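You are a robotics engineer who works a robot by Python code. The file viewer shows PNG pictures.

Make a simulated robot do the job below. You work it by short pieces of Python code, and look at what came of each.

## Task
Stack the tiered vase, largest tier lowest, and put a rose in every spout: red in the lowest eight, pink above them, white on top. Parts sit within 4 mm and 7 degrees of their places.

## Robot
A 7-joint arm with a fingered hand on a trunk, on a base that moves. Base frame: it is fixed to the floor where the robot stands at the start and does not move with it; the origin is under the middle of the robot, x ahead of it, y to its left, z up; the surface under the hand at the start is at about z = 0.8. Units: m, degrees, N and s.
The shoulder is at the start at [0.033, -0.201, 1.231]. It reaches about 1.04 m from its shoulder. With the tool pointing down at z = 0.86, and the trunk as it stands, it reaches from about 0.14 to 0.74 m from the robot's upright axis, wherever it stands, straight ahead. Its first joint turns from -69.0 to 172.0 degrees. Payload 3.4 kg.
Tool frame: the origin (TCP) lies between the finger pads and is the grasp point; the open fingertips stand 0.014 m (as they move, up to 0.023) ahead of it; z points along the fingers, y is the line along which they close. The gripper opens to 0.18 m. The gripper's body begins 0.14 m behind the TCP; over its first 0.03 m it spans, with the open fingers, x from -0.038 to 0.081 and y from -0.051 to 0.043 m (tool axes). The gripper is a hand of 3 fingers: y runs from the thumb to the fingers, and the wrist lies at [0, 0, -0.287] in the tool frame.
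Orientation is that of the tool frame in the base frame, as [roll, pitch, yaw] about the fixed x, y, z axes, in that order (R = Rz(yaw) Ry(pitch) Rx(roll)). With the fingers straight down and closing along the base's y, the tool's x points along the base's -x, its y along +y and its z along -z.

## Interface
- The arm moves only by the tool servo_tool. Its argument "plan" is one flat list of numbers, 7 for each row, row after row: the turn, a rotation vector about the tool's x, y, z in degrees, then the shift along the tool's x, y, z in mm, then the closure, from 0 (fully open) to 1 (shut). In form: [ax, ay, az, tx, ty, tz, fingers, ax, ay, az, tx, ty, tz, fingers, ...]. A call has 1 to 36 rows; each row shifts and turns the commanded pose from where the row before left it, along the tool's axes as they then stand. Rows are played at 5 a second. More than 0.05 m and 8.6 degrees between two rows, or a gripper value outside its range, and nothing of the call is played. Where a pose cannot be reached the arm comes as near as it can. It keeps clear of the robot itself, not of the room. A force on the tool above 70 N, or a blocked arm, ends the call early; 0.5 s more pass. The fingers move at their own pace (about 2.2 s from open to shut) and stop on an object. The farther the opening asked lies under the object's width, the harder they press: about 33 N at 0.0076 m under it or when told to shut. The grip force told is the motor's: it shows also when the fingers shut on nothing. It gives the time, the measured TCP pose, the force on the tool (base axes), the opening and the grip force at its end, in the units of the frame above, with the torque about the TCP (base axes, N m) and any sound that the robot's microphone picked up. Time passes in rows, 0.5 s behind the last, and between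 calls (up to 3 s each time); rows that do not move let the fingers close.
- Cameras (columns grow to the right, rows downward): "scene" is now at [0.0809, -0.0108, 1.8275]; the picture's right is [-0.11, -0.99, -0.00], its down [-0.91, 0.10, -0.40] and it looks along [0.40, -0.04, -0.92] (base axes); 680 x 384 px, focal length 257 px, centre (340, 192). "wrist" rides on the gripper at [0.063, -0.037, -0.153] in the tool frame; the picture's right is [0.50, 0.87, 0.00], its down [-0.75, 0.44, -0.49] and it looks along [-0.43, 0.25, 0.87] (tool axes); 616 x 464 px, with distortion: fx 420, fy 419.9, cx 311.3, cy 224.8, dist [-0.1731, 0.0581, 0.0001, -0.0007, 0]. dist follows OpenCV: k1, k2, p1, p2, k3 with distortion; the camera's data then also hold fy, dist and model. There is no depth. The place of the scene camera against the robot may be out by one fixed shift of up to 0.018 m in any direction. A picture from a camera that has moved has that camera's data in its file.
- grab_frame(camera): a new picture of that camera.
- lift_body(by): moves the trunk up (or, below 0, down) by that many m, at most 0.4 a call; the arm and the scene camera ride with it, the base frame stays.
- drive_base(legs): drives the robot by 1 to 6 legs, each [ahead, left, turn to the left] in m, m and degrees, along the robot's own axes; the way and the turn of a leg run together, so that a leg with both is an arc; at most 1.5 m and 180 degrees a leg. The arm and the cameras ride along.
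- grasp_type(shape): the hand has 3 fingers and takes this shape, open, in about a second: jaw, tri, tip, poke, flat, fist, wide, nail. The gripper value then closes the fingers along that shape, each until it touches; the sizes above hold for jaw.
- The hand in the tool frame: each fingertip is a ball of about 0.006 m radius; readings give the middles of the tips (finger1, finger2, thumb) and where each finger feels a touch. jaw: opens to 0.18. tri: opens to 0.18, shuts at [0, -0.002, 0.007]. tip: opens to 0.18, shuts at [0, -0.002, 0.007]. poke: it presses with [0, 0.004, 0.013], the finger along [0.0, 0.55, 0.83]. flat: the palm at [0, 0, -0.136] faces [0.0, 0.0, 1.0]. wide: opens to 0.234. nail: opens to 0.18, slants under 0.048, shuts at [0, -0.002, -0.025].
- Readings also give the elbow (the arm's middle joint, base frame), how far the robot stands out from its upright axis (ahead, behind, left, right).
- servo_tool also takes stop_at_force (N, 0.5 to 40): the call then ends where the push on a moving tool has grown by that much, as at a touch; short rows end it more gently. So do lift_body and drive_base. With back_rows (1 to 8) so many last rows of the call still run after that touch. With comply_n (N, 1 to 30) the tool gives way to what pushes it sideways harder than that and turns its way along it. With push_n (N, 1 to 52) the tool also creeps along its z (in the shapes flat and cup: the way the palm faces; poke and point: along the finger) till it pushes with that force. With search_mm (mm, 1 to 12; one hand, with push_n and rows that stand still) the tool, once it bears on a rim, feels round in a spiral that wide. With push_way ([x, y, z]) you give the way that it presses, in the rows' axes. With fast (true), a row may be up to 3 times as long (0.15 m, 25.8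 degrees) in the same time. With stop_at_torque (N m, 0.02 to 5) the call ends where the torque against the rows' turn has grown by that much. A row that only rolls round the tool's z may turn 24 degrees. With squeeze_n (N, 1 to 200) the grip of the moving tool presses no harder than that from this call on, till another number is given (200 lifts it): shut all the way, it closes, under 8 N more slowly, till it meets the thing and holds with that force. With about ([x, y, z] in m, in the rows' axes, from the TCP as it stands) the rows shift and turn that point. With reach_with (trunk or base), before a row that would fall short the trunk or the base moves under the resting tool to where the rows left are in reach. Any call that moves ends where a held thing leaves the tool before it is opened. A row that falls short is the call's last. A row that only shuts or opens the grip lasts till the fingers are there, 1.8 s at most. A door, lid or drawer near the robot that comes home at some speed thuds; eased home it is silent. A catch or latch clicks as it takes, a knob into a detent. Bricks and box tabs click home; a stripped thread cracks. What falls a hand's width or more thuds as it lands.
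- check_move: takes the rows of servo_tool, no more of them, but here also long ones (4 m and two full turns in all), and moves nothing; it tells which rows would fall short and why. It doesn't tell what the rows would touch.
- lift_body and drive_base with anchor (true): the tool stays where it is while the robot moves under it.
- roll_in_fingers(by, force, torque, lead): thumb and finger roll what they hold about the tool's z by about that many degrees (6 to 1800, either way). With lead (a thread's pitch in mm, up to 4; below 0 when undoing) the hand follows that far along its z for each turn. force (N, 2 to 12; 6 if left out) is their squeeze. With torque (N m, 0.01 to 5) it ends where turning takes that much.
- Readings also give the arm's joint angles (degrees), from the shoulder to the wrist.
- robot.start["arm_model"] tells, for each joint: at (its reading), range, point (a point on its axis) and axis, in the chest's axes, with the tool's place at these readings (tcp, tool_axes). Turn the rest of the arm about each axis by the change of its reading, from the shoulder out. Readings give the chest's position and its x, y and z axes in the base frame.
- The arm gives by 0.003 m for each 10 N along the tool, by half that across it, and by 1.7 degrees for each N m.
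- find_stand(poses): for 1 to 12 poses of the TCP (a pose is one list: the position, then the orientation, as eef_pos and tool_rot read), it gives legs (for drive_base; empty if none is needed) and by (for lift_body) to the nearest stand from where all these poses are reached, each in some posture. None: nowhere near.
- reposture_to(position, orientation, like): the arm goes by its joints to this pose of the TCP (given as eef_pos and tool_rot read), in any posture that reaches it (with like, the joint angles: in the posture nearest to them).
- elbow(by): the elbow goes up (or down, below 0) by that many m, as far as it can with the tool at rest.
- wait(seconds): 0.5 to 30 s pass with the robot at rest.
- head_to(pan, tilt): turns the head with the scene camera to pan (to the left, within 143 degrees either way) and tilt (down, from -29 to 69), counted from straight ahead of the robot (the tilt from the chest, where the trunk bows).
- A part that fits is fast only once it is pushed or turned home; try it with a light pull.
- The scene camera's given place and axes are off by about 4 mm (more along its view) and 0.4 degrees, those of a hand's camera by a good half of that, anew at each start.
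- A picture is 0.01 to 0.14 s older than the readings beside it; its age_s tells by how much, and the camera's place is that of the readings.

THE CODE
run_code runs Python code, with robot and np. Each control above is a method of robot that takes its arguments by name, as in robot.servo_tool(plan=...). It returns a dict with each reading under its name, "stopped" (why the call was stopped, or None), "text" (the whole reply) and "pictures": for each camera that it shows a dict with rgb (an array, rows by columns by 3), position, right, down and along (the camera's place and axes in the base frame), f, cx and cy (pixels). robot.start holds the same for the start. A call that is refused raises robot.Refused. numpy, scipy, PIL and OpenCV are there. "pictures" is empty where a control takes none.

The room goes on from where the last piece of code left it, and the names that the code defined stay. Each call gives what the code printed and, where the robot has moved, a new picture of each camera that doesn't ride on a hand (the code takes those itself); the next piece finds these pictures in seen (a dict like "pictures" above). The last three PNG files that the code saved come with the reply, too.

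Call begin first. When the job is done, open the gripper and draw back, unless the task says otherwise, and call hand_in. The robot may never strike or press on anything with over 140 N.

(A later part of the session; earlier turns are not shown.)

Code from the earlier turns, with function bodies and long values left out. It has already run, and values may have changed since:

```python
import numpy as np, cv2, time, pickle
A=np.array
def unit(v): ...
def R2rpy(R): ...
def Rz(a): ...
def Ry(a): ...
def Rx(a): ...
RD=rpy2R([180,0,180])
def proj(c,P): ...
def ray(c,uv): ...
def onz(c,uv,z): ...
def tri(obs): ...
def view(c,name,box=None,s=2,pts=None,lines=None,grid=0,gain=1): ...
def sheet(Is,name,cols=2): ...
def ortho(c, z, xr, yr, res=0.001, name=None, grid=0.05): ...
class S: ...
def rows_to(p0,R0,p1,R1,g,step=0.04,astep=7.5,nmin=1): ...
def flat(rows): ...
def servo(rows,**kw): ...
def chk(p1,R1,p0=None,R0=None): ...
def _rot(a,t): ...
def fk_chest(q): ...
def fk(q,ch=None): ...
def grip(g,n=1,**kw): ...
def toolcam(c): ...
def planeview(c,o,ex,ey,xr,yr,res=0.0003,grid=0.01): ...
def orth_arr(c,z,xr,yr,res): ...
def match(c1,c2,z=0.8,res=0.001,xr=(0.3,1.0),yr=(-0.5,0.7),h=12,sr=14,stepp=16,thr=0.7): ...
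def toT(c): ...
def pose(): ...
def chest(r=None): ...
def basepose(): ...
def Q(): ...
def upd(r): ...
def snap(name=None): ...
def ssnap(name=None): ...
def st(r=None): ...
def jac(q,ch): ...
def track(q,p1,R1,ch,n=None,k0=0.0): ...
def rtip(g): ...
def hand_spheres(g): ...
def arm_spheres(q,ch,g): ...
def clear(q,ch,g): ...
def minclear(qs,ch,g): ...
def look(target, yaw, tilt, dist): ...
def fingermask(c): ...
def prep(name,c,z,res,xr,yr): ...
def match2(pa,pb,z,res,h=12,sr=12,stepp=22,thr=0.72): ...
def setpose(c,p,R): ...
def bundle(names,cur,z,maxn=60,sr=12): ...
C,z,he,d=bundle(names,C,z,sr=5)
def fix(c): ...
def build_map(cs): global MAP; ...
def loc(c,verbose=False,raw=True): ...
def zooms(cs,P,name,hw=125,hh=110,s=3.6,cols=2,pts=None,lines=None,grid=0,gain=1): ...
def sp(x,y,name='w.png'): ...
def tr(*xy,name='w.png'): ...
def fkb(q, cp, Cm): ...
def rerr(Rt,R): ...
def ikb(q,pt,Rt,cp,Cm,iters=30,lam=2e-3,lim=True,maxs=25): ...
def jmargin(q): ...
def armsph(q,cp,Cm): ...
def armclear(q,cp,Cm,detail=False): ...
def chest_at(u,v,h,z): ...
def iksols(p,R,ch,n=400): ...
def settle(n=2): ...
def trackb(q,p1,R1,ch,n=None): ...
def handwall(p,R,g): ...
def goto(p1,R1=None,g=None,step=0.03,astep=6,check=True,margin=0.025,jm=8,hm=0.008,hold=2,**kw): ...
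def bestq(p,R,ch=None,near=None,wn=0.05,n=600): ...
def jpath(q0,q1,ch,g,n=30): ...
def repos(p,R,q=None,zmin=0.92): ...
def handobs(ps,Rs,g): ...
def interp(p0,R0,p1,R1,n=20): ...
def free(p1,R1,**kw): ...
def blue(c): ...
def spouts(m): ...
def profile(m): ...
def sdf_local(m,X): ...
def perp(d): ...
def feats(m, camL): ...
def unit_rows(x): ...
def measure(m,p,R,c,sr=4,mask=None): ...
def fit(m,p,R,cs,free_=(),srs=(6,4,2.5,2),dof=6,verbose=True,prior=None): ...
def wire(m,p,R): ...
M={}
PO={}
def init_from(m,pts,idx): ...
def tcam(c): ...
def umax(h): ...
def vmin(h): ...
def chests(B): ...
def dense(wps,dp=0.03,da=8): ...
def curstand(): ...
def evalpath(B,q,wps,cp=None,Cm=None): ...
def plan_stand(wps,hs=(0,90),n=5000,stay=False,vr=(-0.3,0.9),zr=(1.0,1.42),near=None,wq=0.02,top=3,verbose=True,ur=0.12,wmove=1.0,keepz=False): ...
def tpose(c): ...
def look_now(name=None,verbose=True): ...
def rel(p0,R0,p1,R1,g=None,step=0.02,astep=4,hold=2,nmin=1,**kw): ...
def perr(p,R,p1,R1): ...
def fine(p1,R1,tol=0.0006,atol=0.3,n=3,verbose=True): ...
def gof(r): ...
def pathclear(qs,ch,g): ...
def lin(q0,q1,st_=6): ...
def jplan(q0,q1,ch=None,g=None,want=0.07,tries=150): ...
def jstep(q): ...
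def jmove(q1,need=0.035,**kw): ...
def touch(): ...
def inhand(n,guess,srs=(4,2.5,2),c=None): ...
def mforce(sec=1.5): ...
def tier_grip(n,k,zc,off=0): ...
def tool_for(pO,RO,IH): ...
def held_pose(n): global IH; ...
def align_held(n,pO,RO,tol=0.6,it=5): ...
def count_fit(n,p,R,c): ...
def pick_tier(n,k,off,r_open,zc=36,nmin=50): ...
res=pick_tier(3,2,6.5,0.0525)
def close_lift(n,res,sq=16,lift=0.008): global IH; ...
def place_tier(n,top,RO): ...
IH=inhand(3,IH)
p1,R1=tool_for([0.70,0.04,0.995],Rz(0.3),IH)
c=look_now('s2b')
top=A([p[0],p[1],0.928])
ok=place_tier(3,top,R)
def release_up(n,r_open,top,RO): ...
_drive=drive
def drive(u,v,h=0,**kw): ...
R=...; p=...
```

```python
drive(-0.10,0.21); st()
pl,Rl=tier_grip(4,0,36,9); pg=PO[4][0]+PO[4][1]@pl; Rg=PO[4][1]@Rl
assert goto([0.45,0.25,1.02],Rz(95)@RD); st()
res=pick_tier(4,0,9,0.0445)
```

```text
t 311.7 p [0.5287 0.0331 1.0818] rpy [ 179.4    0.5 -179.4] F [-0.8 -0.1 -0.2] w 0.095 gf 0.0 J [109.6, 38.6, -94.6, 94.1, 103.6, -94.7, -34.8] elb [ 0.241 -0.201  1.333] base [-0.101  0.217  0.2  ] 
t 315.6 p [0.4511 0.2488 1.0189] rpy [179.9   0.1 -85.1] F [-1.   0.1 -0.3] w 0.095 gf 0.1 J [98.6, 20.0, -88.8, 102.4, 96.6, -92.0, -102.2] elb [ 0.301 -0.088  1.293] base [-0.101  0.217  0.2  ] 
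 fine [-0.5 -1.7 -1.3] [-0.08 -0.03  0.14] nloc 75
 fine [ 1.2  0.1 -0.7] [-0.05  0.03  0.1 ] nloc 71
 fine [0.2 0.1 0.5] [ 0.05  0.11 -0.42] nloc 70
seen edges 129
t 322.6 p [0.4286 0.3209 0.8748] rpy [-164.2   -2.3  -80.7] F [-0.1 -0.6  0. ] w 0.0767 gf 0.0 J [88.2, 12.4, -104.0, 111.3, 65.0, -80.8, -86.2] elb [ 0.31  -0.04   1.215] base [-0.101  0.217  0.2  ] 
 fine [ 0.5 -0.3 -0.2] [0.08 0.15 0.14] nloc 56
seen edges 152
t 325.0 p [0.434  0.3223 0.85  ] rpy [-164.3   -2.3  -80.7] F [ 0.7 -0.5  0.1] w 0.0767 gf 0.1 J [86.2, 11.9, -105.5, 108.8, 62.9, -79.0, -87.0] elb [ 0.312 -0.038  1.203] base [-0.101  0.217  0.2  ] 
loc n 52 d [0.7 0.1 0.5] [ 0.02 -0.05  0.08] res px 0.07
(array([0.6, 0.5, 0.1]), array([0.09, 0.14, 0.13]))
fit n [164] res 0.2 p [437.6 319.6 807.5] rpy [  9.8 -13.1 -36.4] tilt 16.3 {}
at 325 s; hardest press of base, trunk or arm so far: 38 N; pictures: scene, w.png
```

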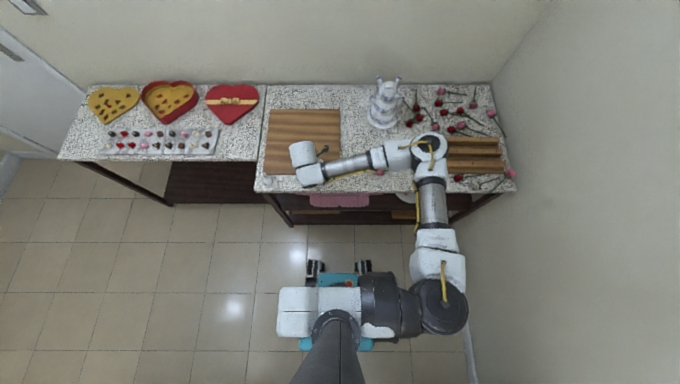

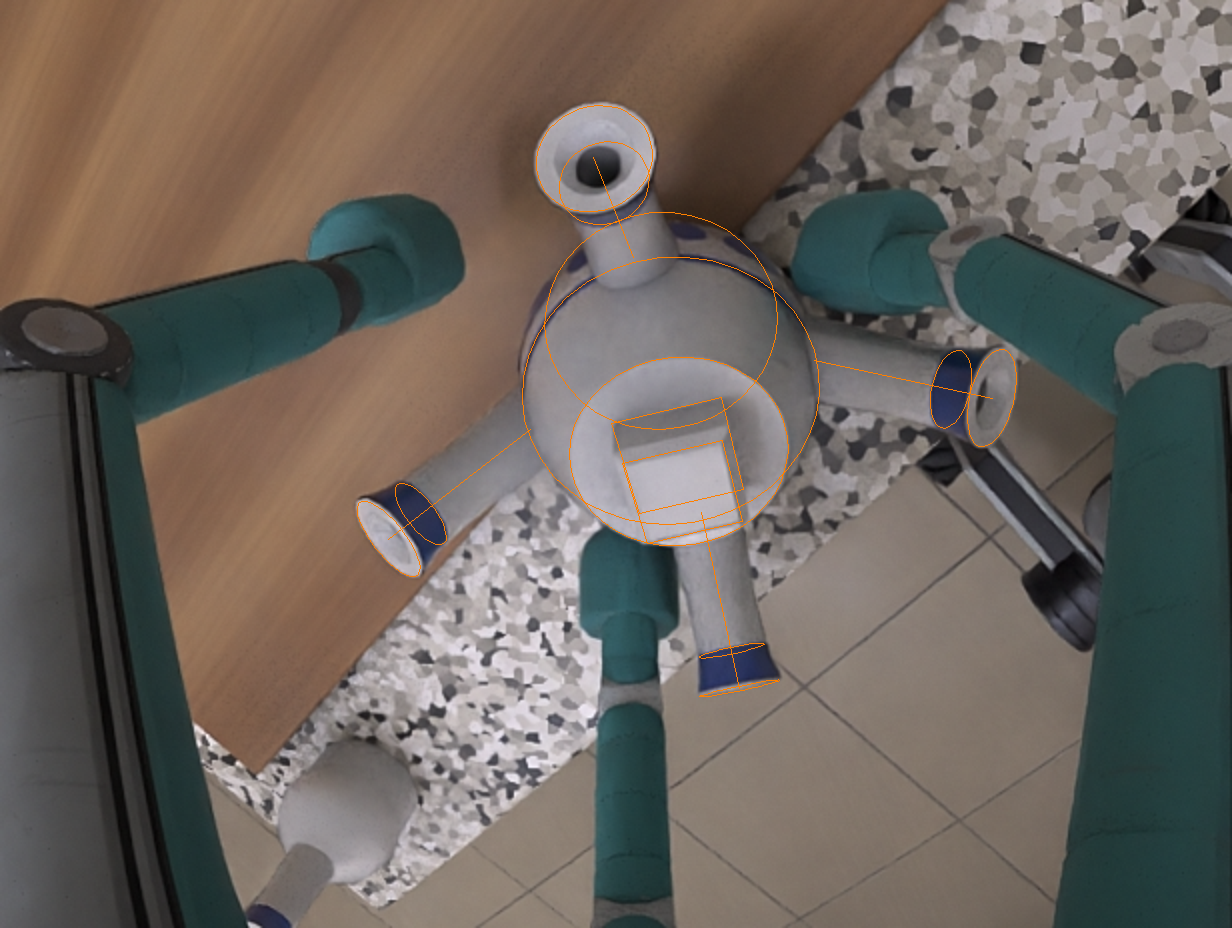

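```python
close_lift(4,res,sq=12)
c=look_now(); view(tcam(c),'w.png',s=1.5,lines=wire(M[4],*IH))
```

```text
[[0.0343, 0.0198, 0.0073], [-0.0329, 0.0189, 0.0076], [0.0001, -0.0246, 0.0063]] {'touch': [[0.0304, 0.0177, 0.0079], [-0.0289, 0.0179, 0.0079], [0.0, -0.0212, 0.0081]]}
t 327.8 p [0.4341 0.3223 0.8504] rpy [-164.    -2.7  -80.6] F [-0.   0.8  0.6] w 0.0512 gf 12.0 J [86.3, 11.7, -105.7, 108.8, 62.7, -79.3, -86.7] elb [ 0.315 -0.037  1.202] base [-0.101  0.217  0.2  ] 
[[0.0331, 0.0205, 0.0069], [-0.0329, 0.0189, 0.0076], [0.0004, -0.023, 0.0065]] {'touch': [[0.0298, 0.0198, 0.0076], [-0.0287, 0.0177, 0.0085], [0.0, -0.019, 0.0073]]}
loc n 52 d [-0.   0.1 -0.5] [-0.   -0.02  0.06] res px 0.08
fit n [159] res 0.2 p [437.2 319.3 807.9] rpy [ 10.6 -13.7 -37. ] tilt 17.2 {}
fit n [158] res 0.19 p [ 0.4 10.2 42.7] rpy [-179.1    0.7  -44.5] tilt 178.9 {}
t 329.1 p [0.4347 0.3227 0.86  ] rpy [-163.9   -2.8  -80.6] F [ 0.5 -0.4 -1.6] w 0.0513 gf 12.1 J [87.0, 11.8, -105.1, 109.4, 63.3, -79.9, -86.8] elb [ 0.314 -0.036  1.207] base [-0.101  0.217  0.2  ] 
{'touch': [[0.0301, 0.0189, 0.0063], [-0.0294, 0.0184, 0.0083], [0.0, -0.0197, 0.0068]]} [ 0.1055 -0.0432 -1.83  ]
fit n [161] res 0.23 p [ 0.5 10.8 43.1] rpy [-179.4    0.8  -44.7] tilt 179.0 {}
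loc n 52 d [-0.1 -0.9 -0. ] [ 0.1  -0.19  0.1 ] res px 0.06
at 331 s; hardest press of base, trunk or arm so far: 38 N; pictures: scene, w.png
```

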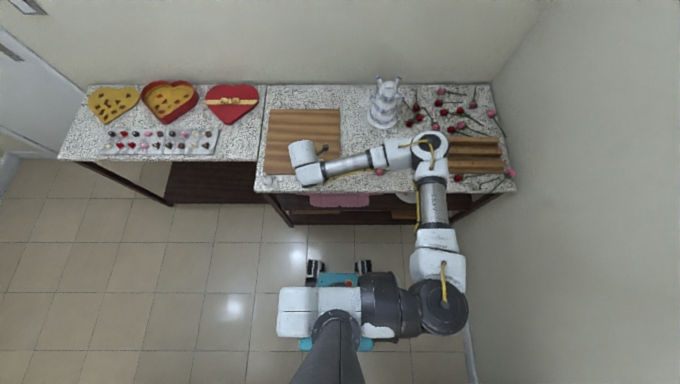

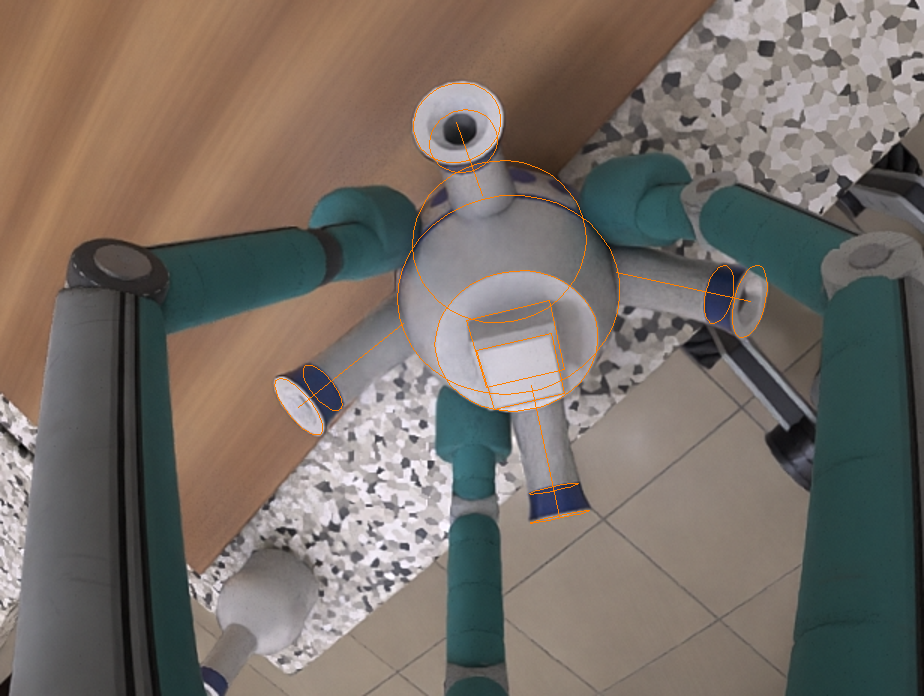

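```python
def lift(z):
    by=float(z-chest()[0][2])
    r=upd(robot.lift_body(by=by))
    if r['stopped']: print('STOP',r['stopped'])
    upd(robot.wait(seconds=0.6))
    return r
p0,R0=pose(); assert goto(p0+[0.02,0,0.06],R0,step=0.008); IH=inhand(4,IH)
OBST=[(0.753,0.0075,0.1,1.005),(0.406,0.52,0.03,0.88)]
p1,R1=tool_for([0.53,0.16,0.96],Rz(-90),IH); assert goto(p1,R1,step=0.012,astep=2.5); st(); IH=inhand(4,IH)
lift(1.335); st()
drive(0.085,0.19); st(); IH=inhand(4,IH)
top=A([*PO[3][0][:2],0.992]); ok=place_tier(4,top,Rz(-89.8)); print(ok)
```

```text
fit n [155] res 0.21 p [ 0.2 11.1 43.1] rpy [-179.1    1.1  -43.8] tilt 178.5 {}
goto error [-0.0033  0.0014 -0.0029] 0.3320926957649268
t 337.9 p [0.5354 0.153  0.9999] rpy [ 178.5    0.5 -134. ] F [ 0.4  0.9 -1.7] w 0.0498 gf 12.0 J [95.3, 26.2, -86.2, 90.3, 93.8, -94.4, -71.3] elb [ 0.293 -0.128  1.26 ] base [-0.101  0.217  0.2  ] 
fit n [161] res 0.23 p [ 0.4 11.2 43.2] rpy [-179.3    0.8  -44.4] tilt 178.9 {}
t 340.3 p [0.5373 0.1517 1.0989] rpy [ 178.5    0.4 -134.1] F [ 0.5  0.  -1.5] w 0.0485 gf 12.2 J [79.6, 21.7, -66.0, 87.3, 79.6, -108.5, -74.0] elb [ 0.289 -0.099  1.277] base [-0.101  0.217  0.2  ] 
t 343.7 p [0.7248 0.1262 1.0994] rpy [ 178.3    0.1 -133.8] F [-0.1  0.4 -2.5] w 0.0485 gf 12.6 J [79.7, 21.5, -66.0, 87.0, 79.7, -108.7, -74.1] elb [ 0.479 -0.126  1.278] base [0.091 0.188 0.5  ] 
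fit n [163] res 0.21 p [ 0.3 11.6 43.5] rpy [-180.     0.   -44.4] tilt 180.0 {}
loc n 274 d [-0.8  0.4 -1.4] [-0.02 -0.04  0.08] res px 0.05
stack edges [40, 33, 52]
 held err [ 0.9  0.9 26.8] [ 0.07 -0.09  0.37] nloc 271
 held err [-0.2 -0.4  1.1] [ 0.12 -0.14 -0.21] nloc 264
STOP stopped in row 22: the force on the tool changed by as much as was asked; the commanded pose now lies on the row's line, as far along as the tool got
t 353.4 p [ 0.7622 -0.0003  1.0348] rpy [-179.9    0.1 -134.2] F [-0.   0.5 -1.5] w 0.0483 gf 12.0 J [79.7, 32.9, -74.8, 83.0, 79.5, -98.0, -87.3] elb [ 0.451 -0.194  1.28 ] base [0.091 0.188 0.5  ] stopped in row 22: the force on the tool changed by as much as was asked; the commanded pose now lies on the row's line, as far along as the tool got
(array([ 0.3,  0.5, -0.4]), array([ 0.18, -0.12,  0.  ])) [-0.4978  0.2123 -0.85  ]
True
at 355 s; hardest press of base, trunk or arm so far: 38 N; pictures: scene, w.png
```

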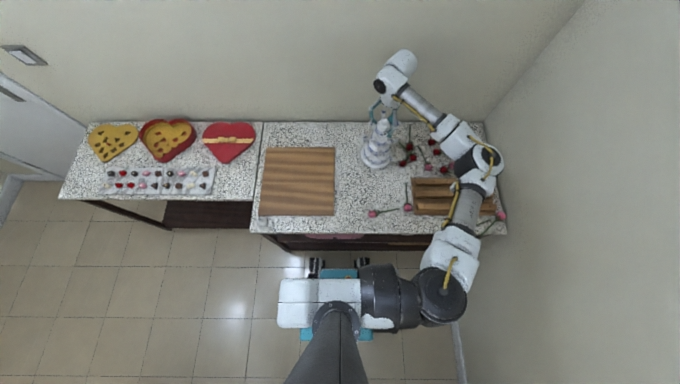

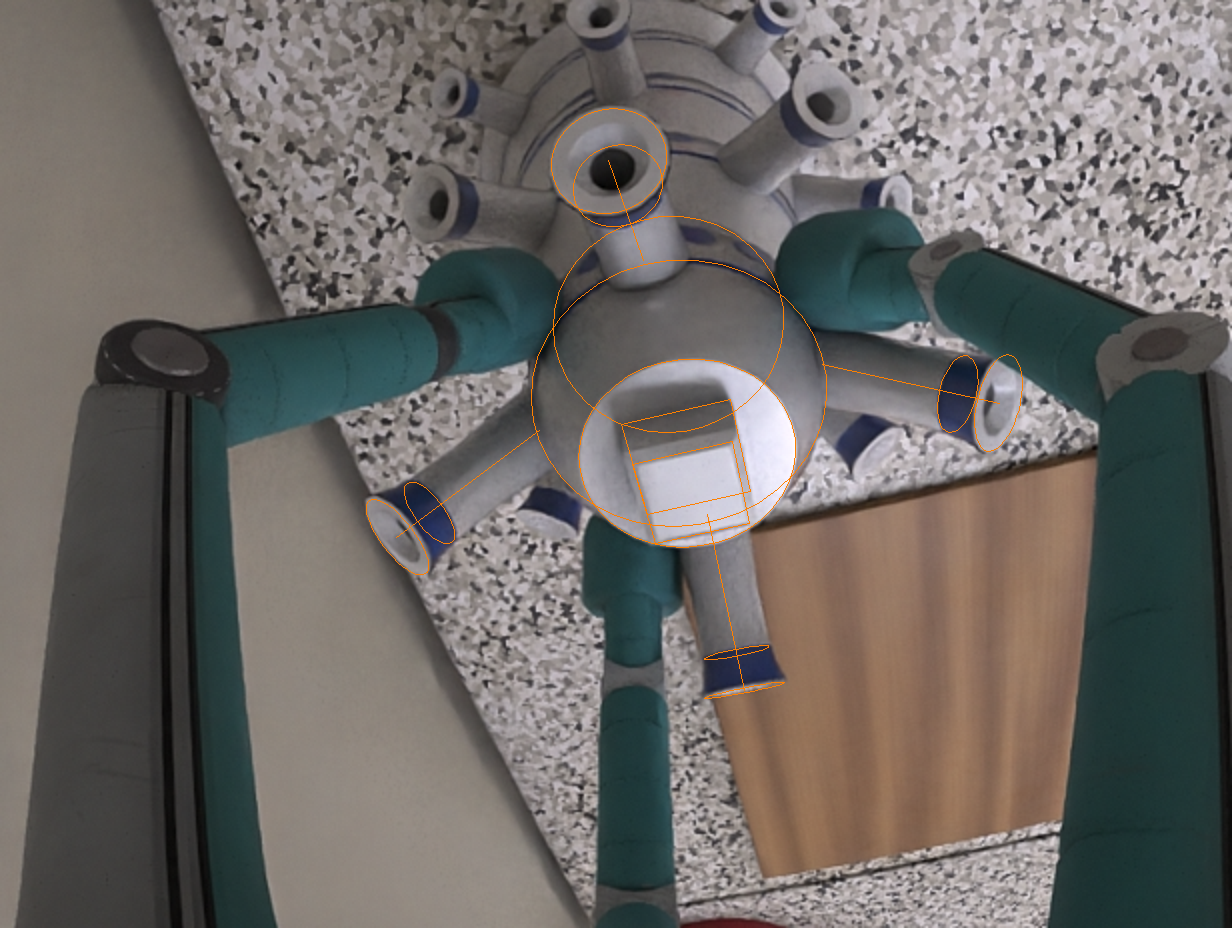

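```python
OBST=[(0.753,0.0075,0.1,1.0),(0.753,0.0075,0.065,1.07),(0.406,0.52,0.03,0.88)]
grip(gof(0.046),3); print(touch())
p0,R0=pose(); r=rel(p0,R0,p0+[0,0,0.06],R0,step=0.004,stop_at_force=2.5); st()
r=upd(robot.elbow(by=0.08)); st()
r=goto(p0+[-0.05,0,0.10],R0); st()
c=look_now('s4'); _,p,R=fit(M[4],top,Rz(0.2),[c],srs=(3,2),dof=4); PO[4]=(p,R)
view(c,'w.png',s=1.5,lines=wire(M[4],p,R))
pg=PO[5][0]+[0,0,0.033]
plan_stand([(pg+[0,0,0.15],Rz(60)@RD),(pg,Rz(60)@RD)],hs=(0,),top=3,near=Q(),keepz=True,ur=0.25)
```

```text
{}
t 360.4 p [ 0.7629 -0.0012  1.0934] rpy [-179.9    0.1 -134.2] F [-0.6  0.4 -0.6] w 0.0801 gf 0.2 J [83.8, 32.4, -72.3, 82.6, 82.1, -103.1, -87.0] elb [ 0.455 -0.191  1.307] base [0.091 0.188 0.5  ] 
t 361.9 p [0.7625 0.0004 1.0946] rpy [-179.9    0.1 -134.2] F [-0.6 -0.5 -0.1] w 0.0801 gf 0.0 J [90.9, 34.0, -87.9, 83.0, 89.9, -92.5, -86.4] elb [ 0.45  -0.202  1.369] base [0.091 0.188 0.5  ] 
t 362.9 p [ 0.7133 -0.0009  1.133 ] rpy [-179.7    0.2 -134.1] F [-0.   0.8 -1. ] w 0.0801 gf 0.0 J [93.2, 40.0, -85.4, 95.6, 92.5, -96.2, -79.6] elb [ 0.429 -0.236  1.383] base [0.091 0.188 0.5  ] 
loc n 434 d [-0.6  0.1  0.3] [-0.   -0.18 -0.04] res px 0.04
fit n [126] res 0.13 p [753.5   7.3 991.3] rpy [-0.  -0.   0.3] tilt 0.0 {}
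B [-0.155  0.515  0.     1.362] q0 [ 87.  23. -97. 101.  83. -82. -71.] q1 [  75.   19. -104.   90.   73.  -71.  -74.] jm 33 cl 0.089 jump 3 sc 51.3
B [-0.115  0.498  0.     1.362] q0 [ 88.  23. -98. 108.  82. -82. -64.] q1 [  76.   19. -106.   97.   71.  -71.  -67.] jm 33 cl 0.089 jump 2 sc 51.1
B [-0.129  0.493  0.     1.362] q0 [ 86.  21. -96. 104.  82. -83. -66.] q1 [  74.   18. -104.   93.   71.  -72.  -69.] jm 32 cl 0.087 jump 2 sc 50.9
at 363 s; hardest press of base, trunk or arm so far: 38 N; pictures: scene, w.png
```

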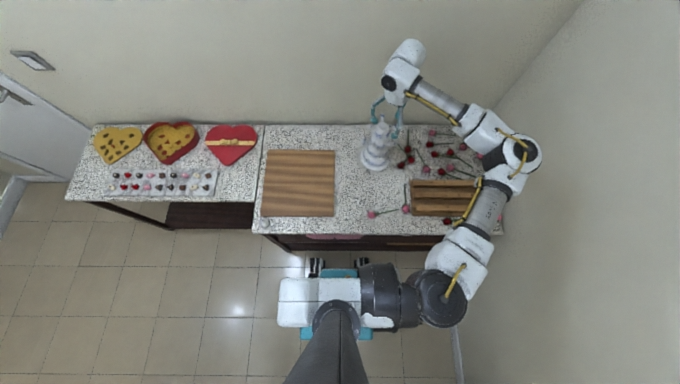

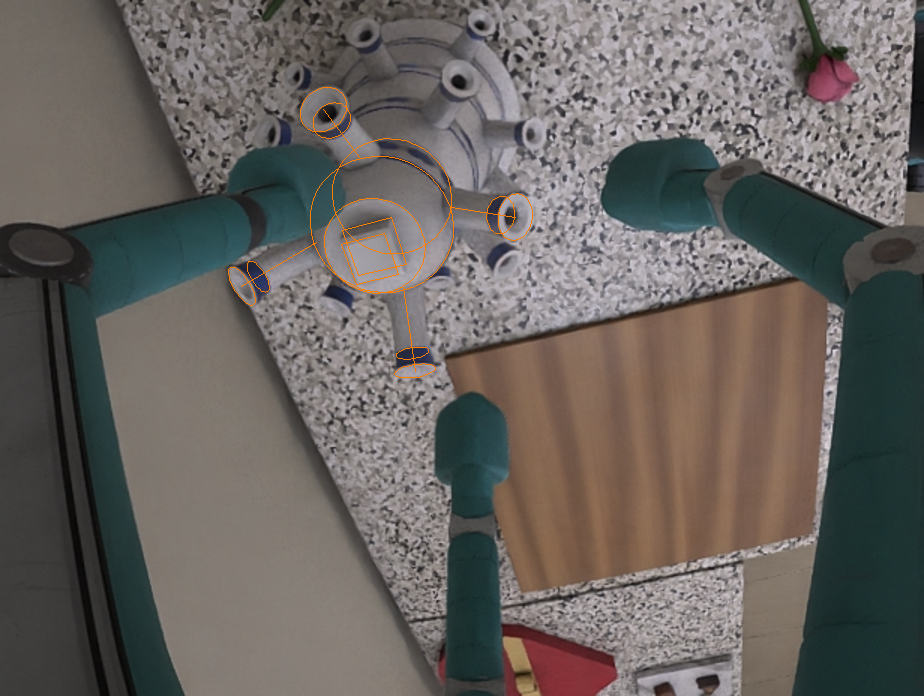

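```python
drive(-0.10,0.50); st()
Rg=Rz(60)@RD; pg=PO[5][0]+[0,0,0.029]
assert goto(pg+[0,0,0.12],Rg,g=gof(0.036)); st()
c=fine(pg+[0,0,0.12],Rg,tol=0.0015,atol=0.6,n=1)
I1=view(c,None,s=1.5,lines=wire(M[5],*PO[5])); k_=count_fit(5,*PO[5],c); print(k_)
if k_>=8:
    assert goto(pg+[0,0,0.05],Rg,step=0.01)
    c=fine(pg+[0,0,0.05],Rg,tol=0.001,atol=0.6,n=2); k_=count_fit(5,*PO[5],c); print(k_)
    if k_>=8:
        r=rel(*tpose(c),pg,Rg,step=0.004,stop_at_force=2.0); st(); print(touch())
        c=look_now(); print(perr(*tpose(c),pg,Rg))
sheet([I1,view(c,None,s=1.5,lines=wire(M[5],*PO[5]))],'w.png')
```

```text
t 367.6 p [0.5206 0.303  1.1334] rpy [-179.9    0.  -134.2] F [-0.3 -0.6 -0.1] w 0.0801 gf 0.2 J [93.2, 40.3, -85.4, 95.4, 92.6, -96.2, -80.1] elb [0.232 0.068 1.382] base [-0.105  0.488  0.3  ] 
goto error [-0.0028 -0.0039 -0.0011] 0.4693759376859622
t 370.5 p [0.4033 0.5168 0.9479] rpy [-179.8    0.3 -120.3] F [-0.1  0.3  0.3] w 0.0587 gf 0.0 J [79.5, 22.7, -95.4, 107.9, 77.1, -84.0, -62.9] elb [0.279 0.173 1.281] base [-0.105  0.488  0.3  ] 
 fine [-2.5 -4.8  0.2] [ 0.13 -0.26 -0.26] nloc 38
 fine [1.1 0.9 0.7] [0.06 0.25 0.19] nloc 31
12
 fine [0.9 0.5 1.3] [-0.34 -0.08 -0.25] nloc 41
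 fine [-0.2 -0.2  0.1] [ 0.28 -0.1   0.29] nloc 36
12
t 377.2 p [0.4061 0.5225 0.8273] rpy [ 180.    -0.1 -120.2] F [-0.3 -0.1  0.4] w 0.0587 gf 0.2 J [70.6, 19.2, -100.7, 98.1, 68.5, -76.5, -66.2] elb [0.269 0.199 1.21 ] base [-0.105  0.488  0.3  ] 
{}
loc n 31 d [-0.1 -0.7  0.7] [ 0.   -0.02  0.1 ] res px 0.12
(array([ 0.7,  0.1, -1. ]), array([-0.04,  0.06, -0.11]))
at 377 s; hardest press of base, trunk or arm so far: 38 N; pictures: scene, w.png
```

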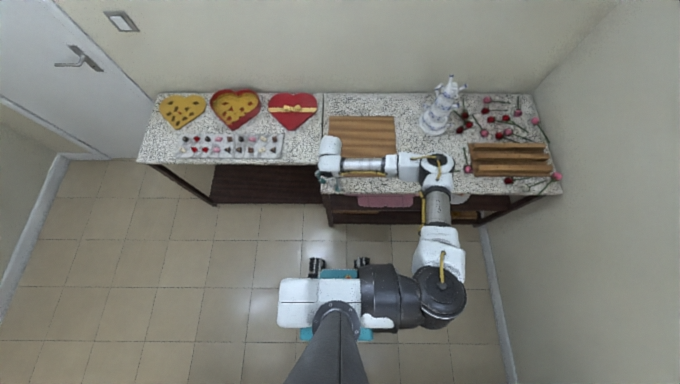

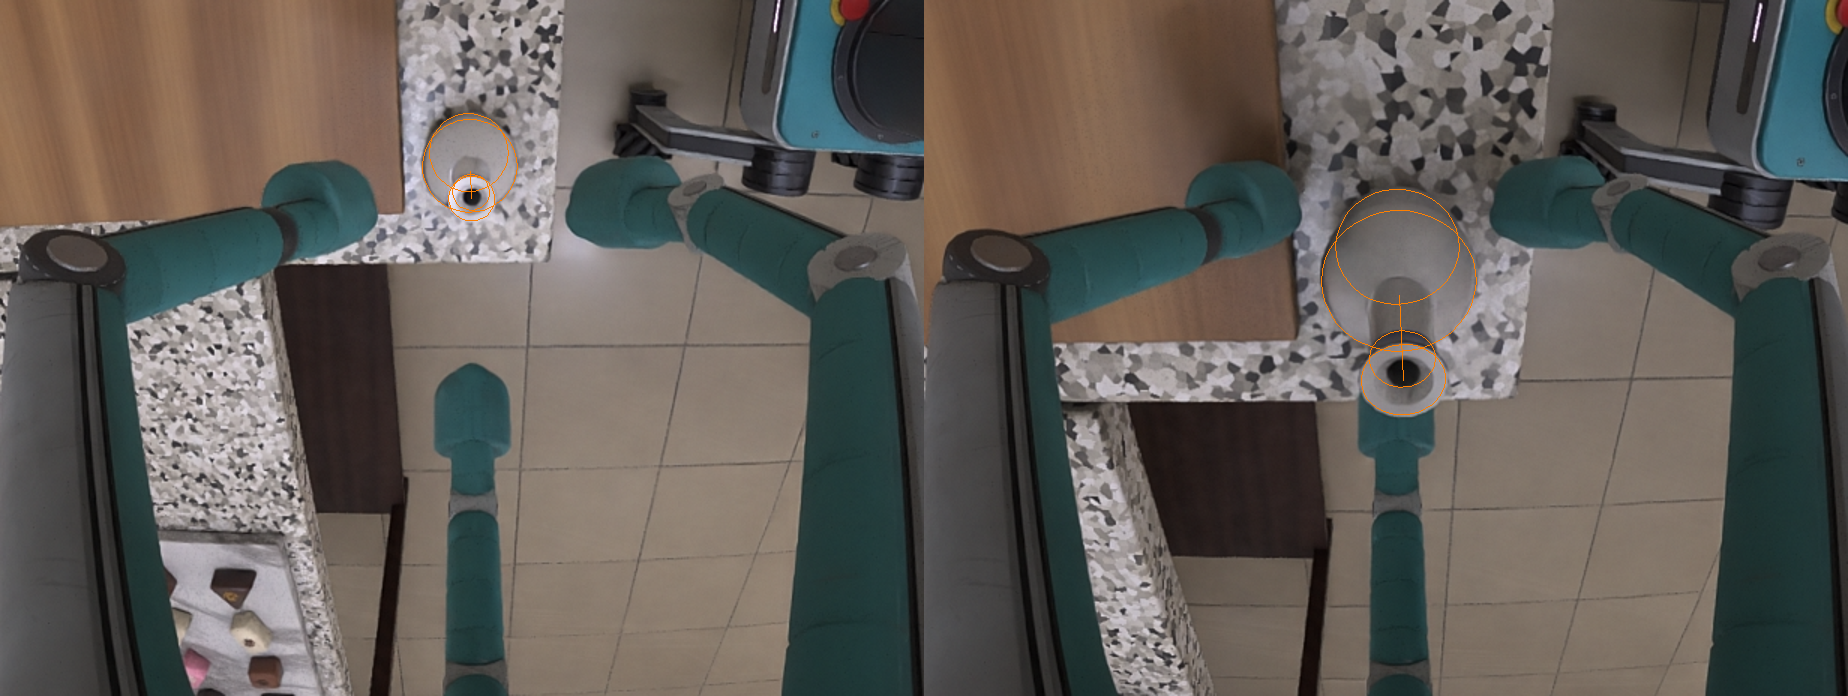

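```python
r=grip(1.0,3,squeeze_n=4); print(r['fingertips'],touch())
r=grip(1.0,3,squeeze_n=9); print(r['fingertips'],touch())
c=look_now(); pt,Rt=tpose(c); IH=(Rt.T@(PO[5][0]-pt),Rt.T); print(IH)
I1=view(c,None,box=(200,90,420,320),s=4,lines=wire(M[5],*PO[5]))
p0,R0=pose(); rel(p0,R0,p0+[0,0,0.01],R0,step=0.002); st(); print(touch(),mforce())
assert goto(p0+[0.08,-0.06,0.16],R0,step=0.012); print(touch())
c=look_now(); I2=view(tcam(c),None,box=(200,90,420,320),s=4,lines=wire(M[5],*IH)); sheet([I1,I2],'w.png')
OBST=[(0.753,0.0075,0.1,1.0),(0.753,0.0075,0.065,1.07)]
sc=ssnap(); print(sc['position'],chest()[0])
cam=sc['position']; best=[]
for az in (0,-20,-40):
  for el in (25,40,55):
    d=Rz(az)@Ry(el)@A([1,0,0.]); 
    for roll in (0,120,240):
        z=-d; x=unit(np.cross([0,0,1],z)); R=np.stack([x,np.cross(z,x),z],1)@Rz(roll)
        q=bestq(cam+d*0.26,R,near=Q(),n=200)
        if q is not None: best.append((round(float(jmargin(q))),round(float(np.abs(q-Q()).max())),az,el,roll,q.round(0),round(float(pathclear(q[None],chest(),0.8)[0]),3)))
for b in sorted(best,key=lambda b:-b[0]+0.1*b[1])[:8]: print(b)
```

```text
[[0.0226, 0.0143, 0.0076], [-0.0229, 0.0126, 0.0071], [0.0001, -0.0248, 0.0074]] {'touch': [[0.0193, 0.0113, 0.0061], [-0.019, 0.0109, 0.0057], [-0.0007, -0.0209, 0.0061]]}
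[[0.022, 0.0123, 0.0066], [-0.0226, 0.0127, 0.0072], [0.0004, -0.0239, 0.0064]] {'touch': [[0.0187, 0.0114, 0.0058], [-0.0188, 0.0108, 0.0061], [-0.0006, -0.0209, 0.0065]]}
loc n 27 d [-0.1 -0.8  0.7] [ 0.01 -0.02  0.11] res px 0.08
(array([0.0004, 0.0004, 0.0278]), array([[-0.5008, -0.8655,  0.0001],
       [-0.8655,  0.5008,  0.0016],
       [-0.0015,  0.0007, -1.    ]]))
t 381.0 p [0.4054 0.5226 0.8365] rpy [ 179.9   -0.1 -120.2] F [ 0.1 -0.7 -0.8] w 0.0374 gf 8.8 J [71.3, 19.7, -100.1, 99.2, 69.1, -77.3, -65.9] elb [0.27  0.191 1.214] base [-0.105  0.488  0.3  ] 
{'touch': [[0.0185, 0.0111, 0.0056], [-0.019, 0.0119, 0.0061], [0.0004, -0.0211, 0.0057]]} [ 0.1005 -0.0023 -0.57  ]
{'touch': [[0.0192, 0.0109, 0.0058], [-0.019, 0.0105, 0.0063], [-0.0002, -0.0205, 0.0058]]}
loc n 54 d [-0.   0.   0.8] [0.07 0.03 0.03] res px 0.08
[-0.0595  0.4857  1.9349] [-0.0975  0.4875  1.343 ]
(48, 149, -40, 25, 120, array([ 88.,  34., -26.,  96.,   6.,  61., -91.]), 0.08)
(38, 161, 0, 40, 120, array([  93.,   19.,  -63.,  106.,   48.,   73., -130.]), 0.045)
(38, 164, -20, 25, 120, array([ 100.,   28.,  -54.,   88.,   31.,   77., -111.]), 0.085)
(36, 166, -40, 25, 240, array([129.,  59., -91., 104.,  51.,  79.,  -7.]), 0.08)
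(36, 167, 0, 40, 240, array([100.,  23., -72., 107.,  55.,  79., -15.]), 0.045)
(32, 135, -20, 40, 120, array([  71.,   13.,  -28.,  112.,   10.,   48., -101.]), 0.043)
(32, 135, -20, 40, 240, array([ 71.,  12., -27., 112.,   8.,  48.,  20.]), 0.043)
(35, 167, -20, 25, 240, array([105.,  32., -62.,  89.,  37.,  80.,   4.]), 0.085)
at 386 s; hardest press of base, trunk or arm so far: 38 N; pictures: scene, w.png
```

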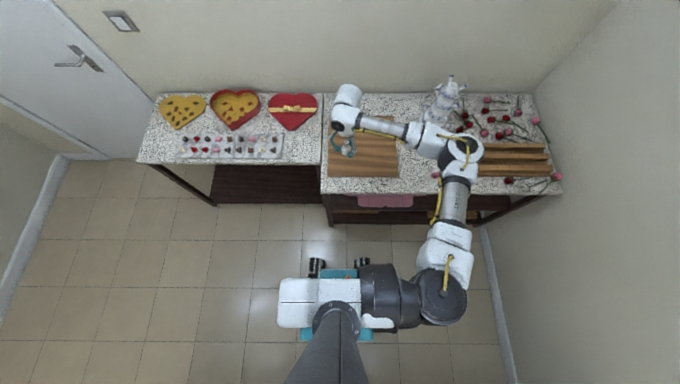

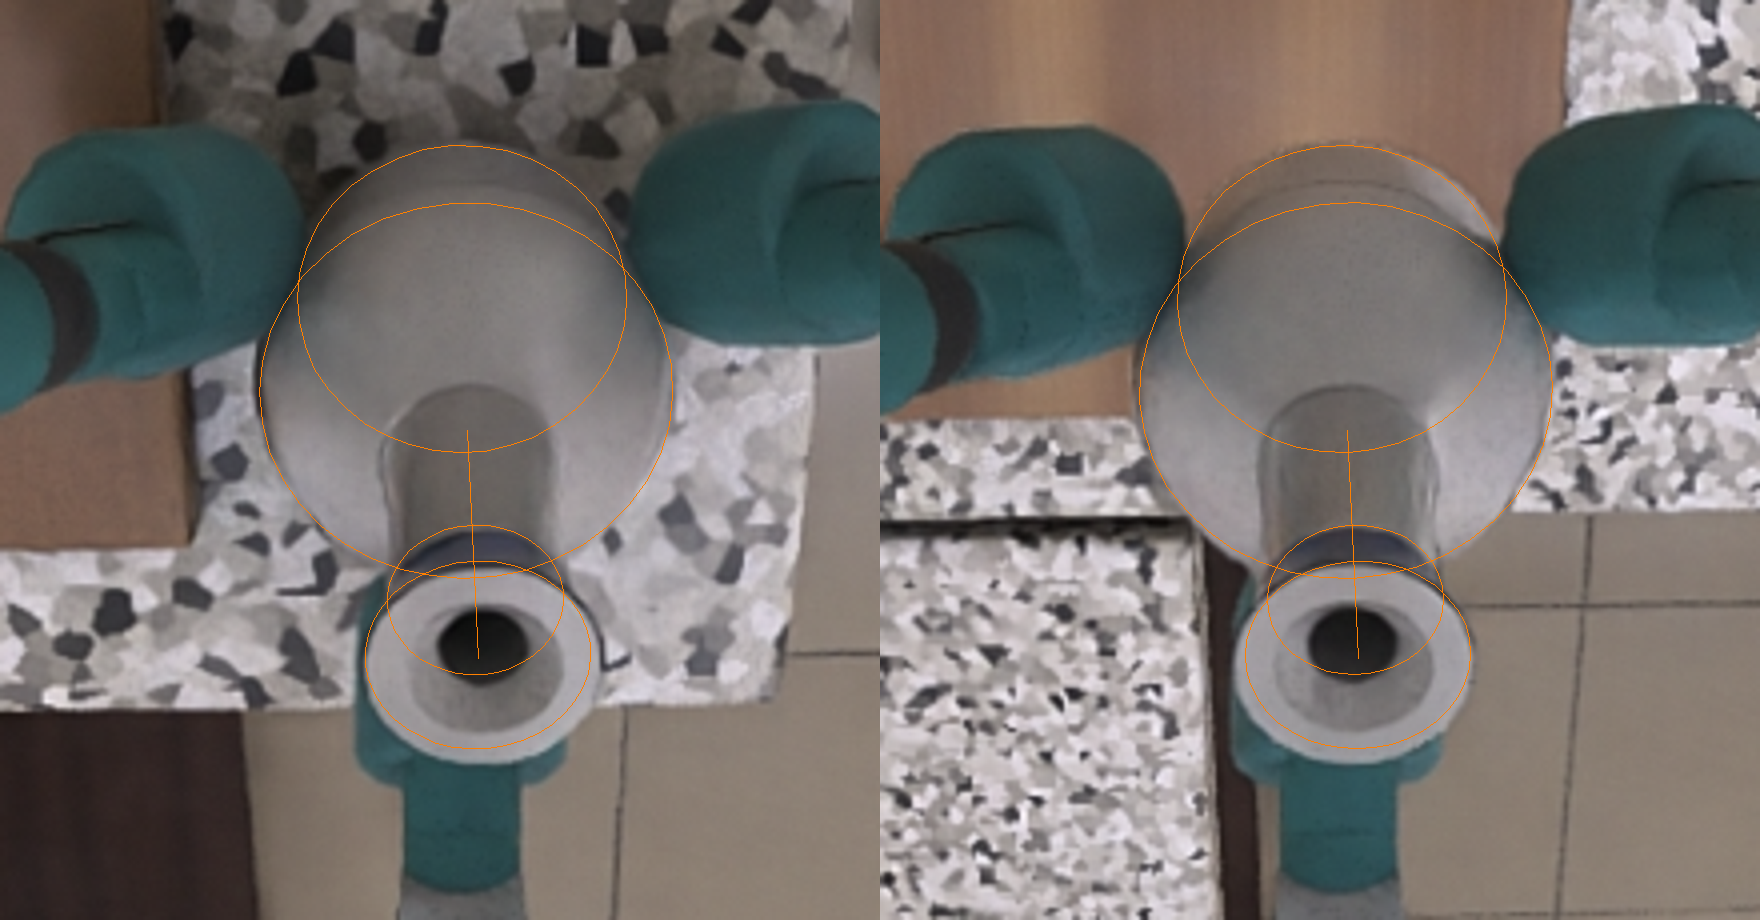

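```python
q_back=Q().copy()
qs=sorted(best,key=lambda b:-b[0]+0.1*b[1])[0][5]
print(jplan(Q(),qs))
ok=jmove(qs); st(); print(touch())
upd(robot.head_to(pan=-40,tilt=22)); upd(robot.wait(seconds=1))
sc=ssnap('und'); pt,Rt=pose(); pb=pt+Rt@IH[0]; print(np.linalg.norm(pb-sc['position']))
q=proj(sc,pb)[0]
view(sc,'w.png',box=(q[0]-70,q[1]-60,q[0]+70,q[1]+60),s=8,lines=[A([pb+Rt[:,0]*0.025,pb+Rt[:,0]*0.05]),A([pb+Rt[:,1]*0.025,pb+Rt[:,1]*0.035])])
```

```text
([array([ 82.9,  24.9, -90.2,  96.4,  82.9, -87.6, -77.9]), array([ 88.,  34., -26.,  96.,   6.,  61., -91.])], np.float64(0.08463587741107628))
posture differs [100.7  31.4 -92.3  96.7  54.6 -23.8 -64.8] [ 85.  28. -69.  96.  57. -38. -82.]
t 388.8 p [0.667  0.6126 1.3906] rpy [-126.1   64.4  -74.8] F [-0.  -0.2 -1.9] w 0.0376 gf 8.8 J [100.7, 31.4, -92.3, 96.7, 54.6, -23.8, -64.8] elb [0.262 0.117 1.404] base [-0.105  0.488  0.3  ] 
{'touch': [[0.0187, 0.0108, 0.006], [-0.019, 0.0099, 0.0059], [0.0007, -0.0211, 0.0059]]}
0.9768852093873927
at 391 s; hardest press of base, trunk or arm so far: 38 N; pictures: scene, w.png
```

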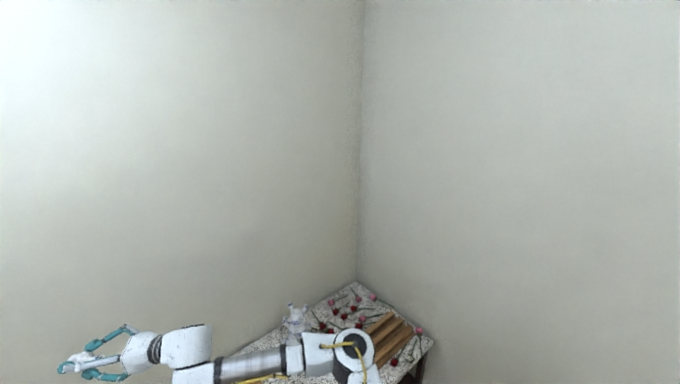

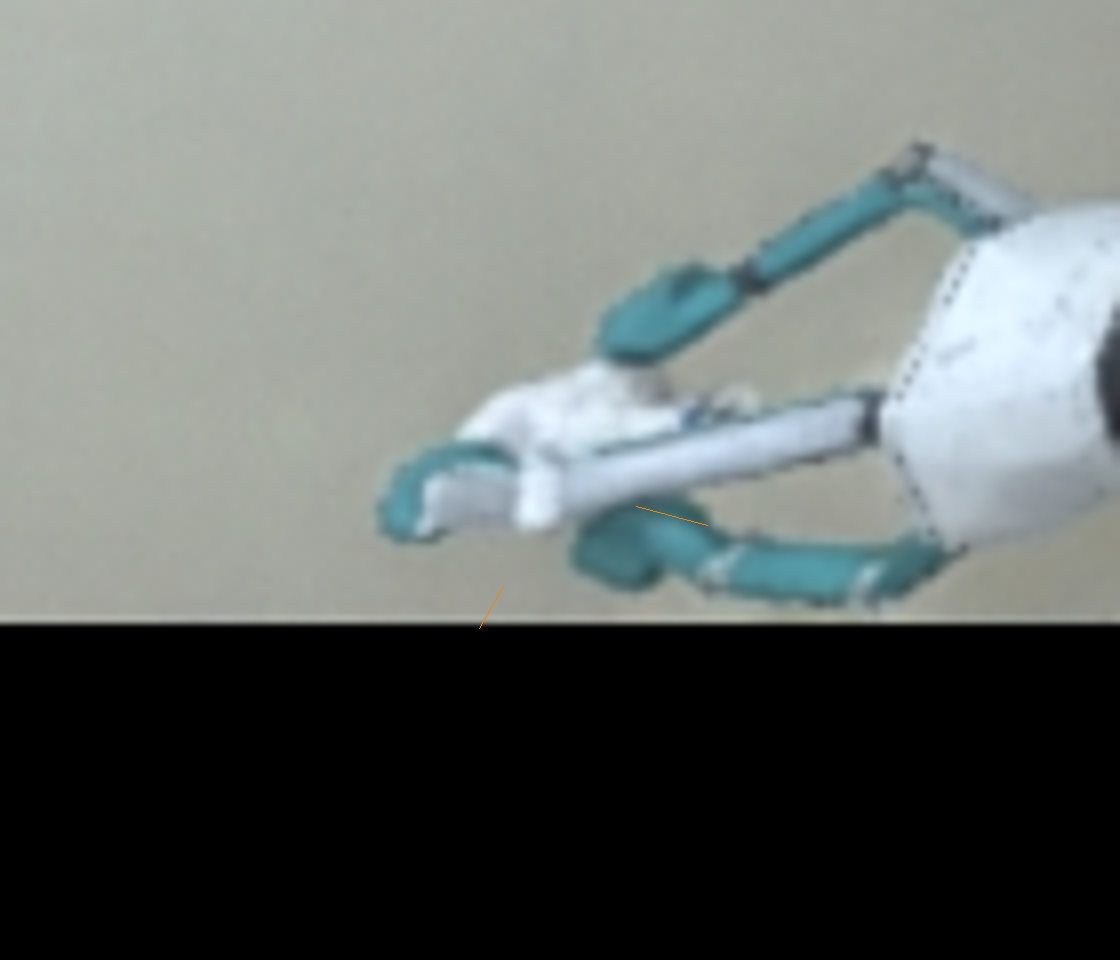

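```python
print(S.r['text'])
def jmove(q1,need=0.035,**kw):
    q1=A(q1,float)
    for attempt in range(8):
        ch=chest(); path,c_=jplan(Q(),q1,**kw)
        if c_<need: print('NOT MOVED (jmove)',round(c_,3)); return False
        steps=[]
        for a,b in zip(path[:-1],path[1:]):
            for n in range(1,9):
                ok=True; qs=[a+(b-a)*i/n for i in range(n+1)]
                for x,y in zip(qs[:-1],qs[1:]):
                    ps=fkb(lin(x,y,3),*ch)[0]; l=ps[0]+(ps[-1]-ps[0])*np.linspace(0,1,len(ps))[:,None]
                    if np.linalg.norm(ps-l,axis=1).max()>0.10 or ps[:,2].min()<min(ps[0,2],ps[-1,2])-0.02 or np.abs(x-y).max()>150: ok=False
                if ok: break
            steps+=qs[1:]
        for i,q in enumerate(steps):
            ok=jstep(q)
            if S.r['stopped']: return False
            if i==len(steps)-1: return True
            if not ok: break
    return False
ok=jmove(qs); st(); print(touch())
upd(robot.wait(seconds=1))
sc=ssnap('und'); pt,Rt=pose(); pb=pt+Rt@IH[0]; print(np.linalg.norm(pb-sc['position']))
q=proj(sc,pb)[0]
view(sc,'w.png',box=(q[0]-70,q[1]-60,q[0]+70,q[1]+60),s=8,lines=[A([pb+Rt[:,0]*0.025,pb+Rt[:,0]*0.05]),A([pb+Rt[:,1]*0.025,pb+Rt[:,1]*0.035])])
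```

```text
clock: 391.4
eef_pos: [0.5858, 0.6889, 1.3923]
tool_rot: [-126.1, 64.4, -67.8]
contact_force: [0.4, -0.6, -1.6]
mean force: [0.06, 0.06, -0.77]
moment: [0.0, -0.01, 0.01]
gripper_width: 0.0376
gripper_force: 9.1
shape: jaw
fingertips: [[0.022, 0.0123, 0.0066], [-0.0219, 0.0126, 0.0066], [0.0004, -0.0239, 0.0064]]
touch: [[0.0196, 0.0102, 0.0055], [-0.018, 0.0097, 0.0059], [0.0005, -0.0215, 0.0061]]
joint angles: [100.7, 31.4, -92.2, 96.7, 54.4, -23.9, -64.7]
elbow: [0.2448, 0.1439, 1.4]
trunk travel left (down, up): [-0.449, 0.094]
robot x, y, heading: [-0.1633, 0.4713, 7.3]
stands out: [0.802, 0.286, 0.263, 0.448]
chest position: [-0.1559, 0.471, 1.3411]
chest axes: [[0.9917, 0.1284, -0.0085], [-0.1284, 0.9917, 0.0033], [0.0089, -0.0022, 1.0]]
head pan, tilt: [-40.0, 22.0]
hardest press of base, trunk or arm so far: 38 N
stops so far: 1
t 395.4 p [0.118  0.3324 1.8275] rpy [-46.9 -52.1  13.7] F [ 0.3 -0.4 -1.6] w 0.0375 gf 9.1 J [90.6, 36.1, -29.7, 96.3, 10.0, 60.5, -93.8] elb [0.24  0.079 1.367] base [-0.105  0.488  0.3  ] 
{'touch': [[0.0176, 0.01, 0.0065], [-0.0186, 0.0094, 0.006], [-0.0001, -0.0218, 0.0057]]}
0.22394485185609156
at 396 s; hardest press of base, trunk or arm so far: 38 N; pictures: scene, w.png
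```

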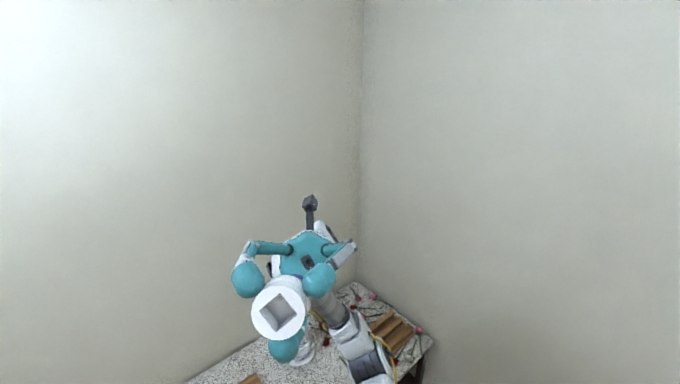

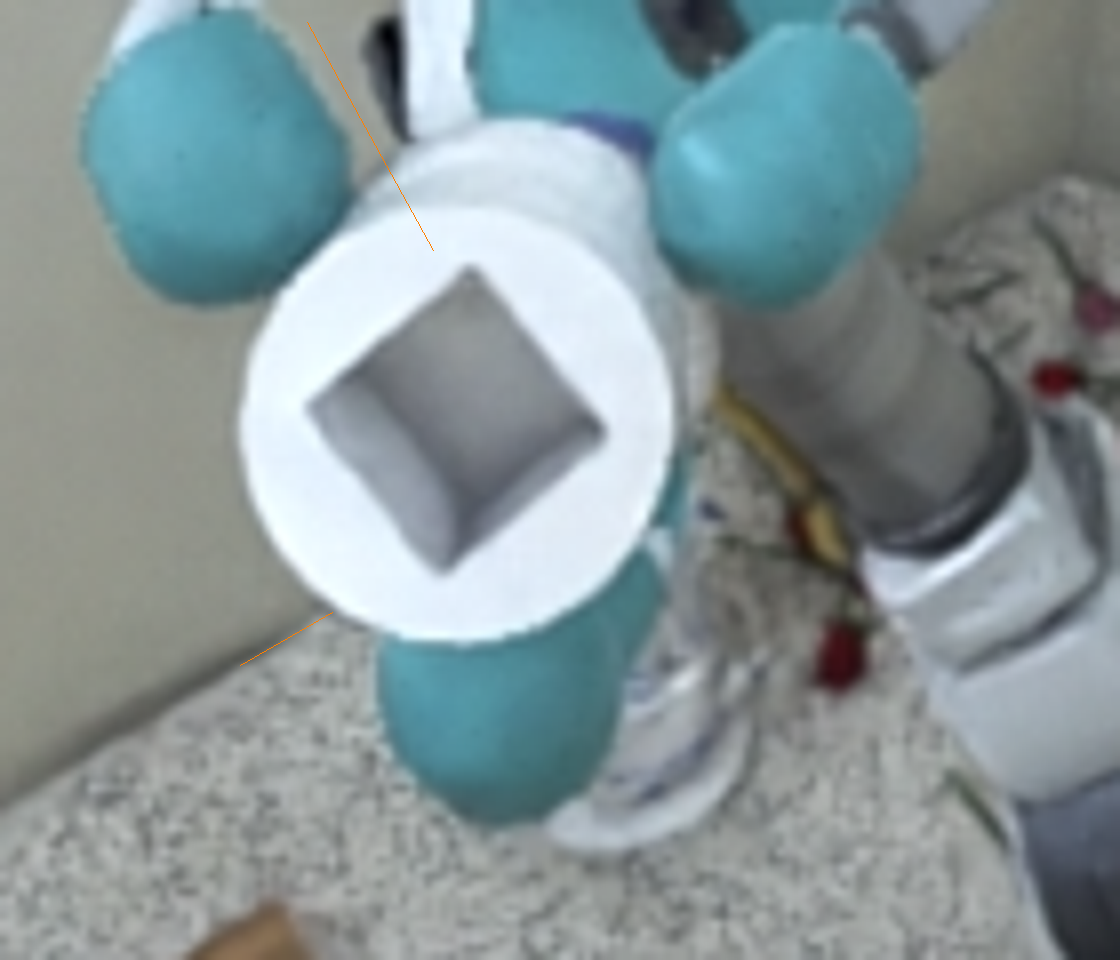

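```python
x0,y0=int(round(q[0]-70)),int(round(q[1]-60))
uv=(A([(470,264),(608,432),(443,575),(305,407)])+.5)/8-.5+[x0,y0]
d=ray(sc,uv)@Rt; o=Rt.T@(sc['position']-pt)
X=o+d*((IH[0][2]-o[2])/d[:,2])[:,None]; Xc=X-X.mean(0); print(X.mean(0),np.linalg.norm(Xc,axis=1)*np.sqrt(2))
ang=np.degrees(np.arctan2(Xc[:,1],Xc[:,0])); print(ang,(ang-45)%90)
yaw5=np.mean((ang-45+45)%90-45); print('face normal in tool frame',yaw5)
Ro=Rz(yaw5)@Rx(180); print(R2rpy(Rz(60)@RD@Ro))
IH=(IH[0],Ro)
upd(robot.head_to(pan=-10,tilt=62))
ok=jmove(A([95.,30,-95,96,90,-88,-70])); st(); print(touch())
c=look_now(); view(tcam(c),'w.png',box=(200,90,420,320),s=4,lines=wire(M[5],*IH))
```

```text
[0.0103 0.0062 0.0278] [0.0208 0.0207 0.0207 0.0207]
[ -34.2341 -124.5108  145.7865   55.6935] [10.7659 10.4892 10.7865 10.6935]
face normal in tool frame 10.683783610302958
[  -0.        0.     -130.6838]
Traceback (most recent call last):
  File "code57", line 11, in <module>
    ok=jmove(A([95.,30,-95,96,90,-88,-70])); st(); print(touch())
  File "code56", line 18, in jmove
    ok=jstep(q)
  File "code31", line 32, in jstep
    r=upd(robot.reposture_to(position=[float(x) for x in RT.T@p],orientation=[float(x) for x in R2rpy(RT.T@R)],like=[float(x) for x in q]))
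          ~~~~~~~~~~~~~~~~~~^^^^^^^^^^^^^^^^^^^^^^^^^^^^^^^^^^^^^^^^^^^^^^^^^^^^^^^^^^^^^^^^^^^^^^^^^^^^^^^^^^^^^^^^^^^^^^^^^^^^^^^^^^^^^^
Refused: it found no way there; nothing moved
at 398 s; hardest press of base, trunk or arm so far: 38 N; pictures: scene
```

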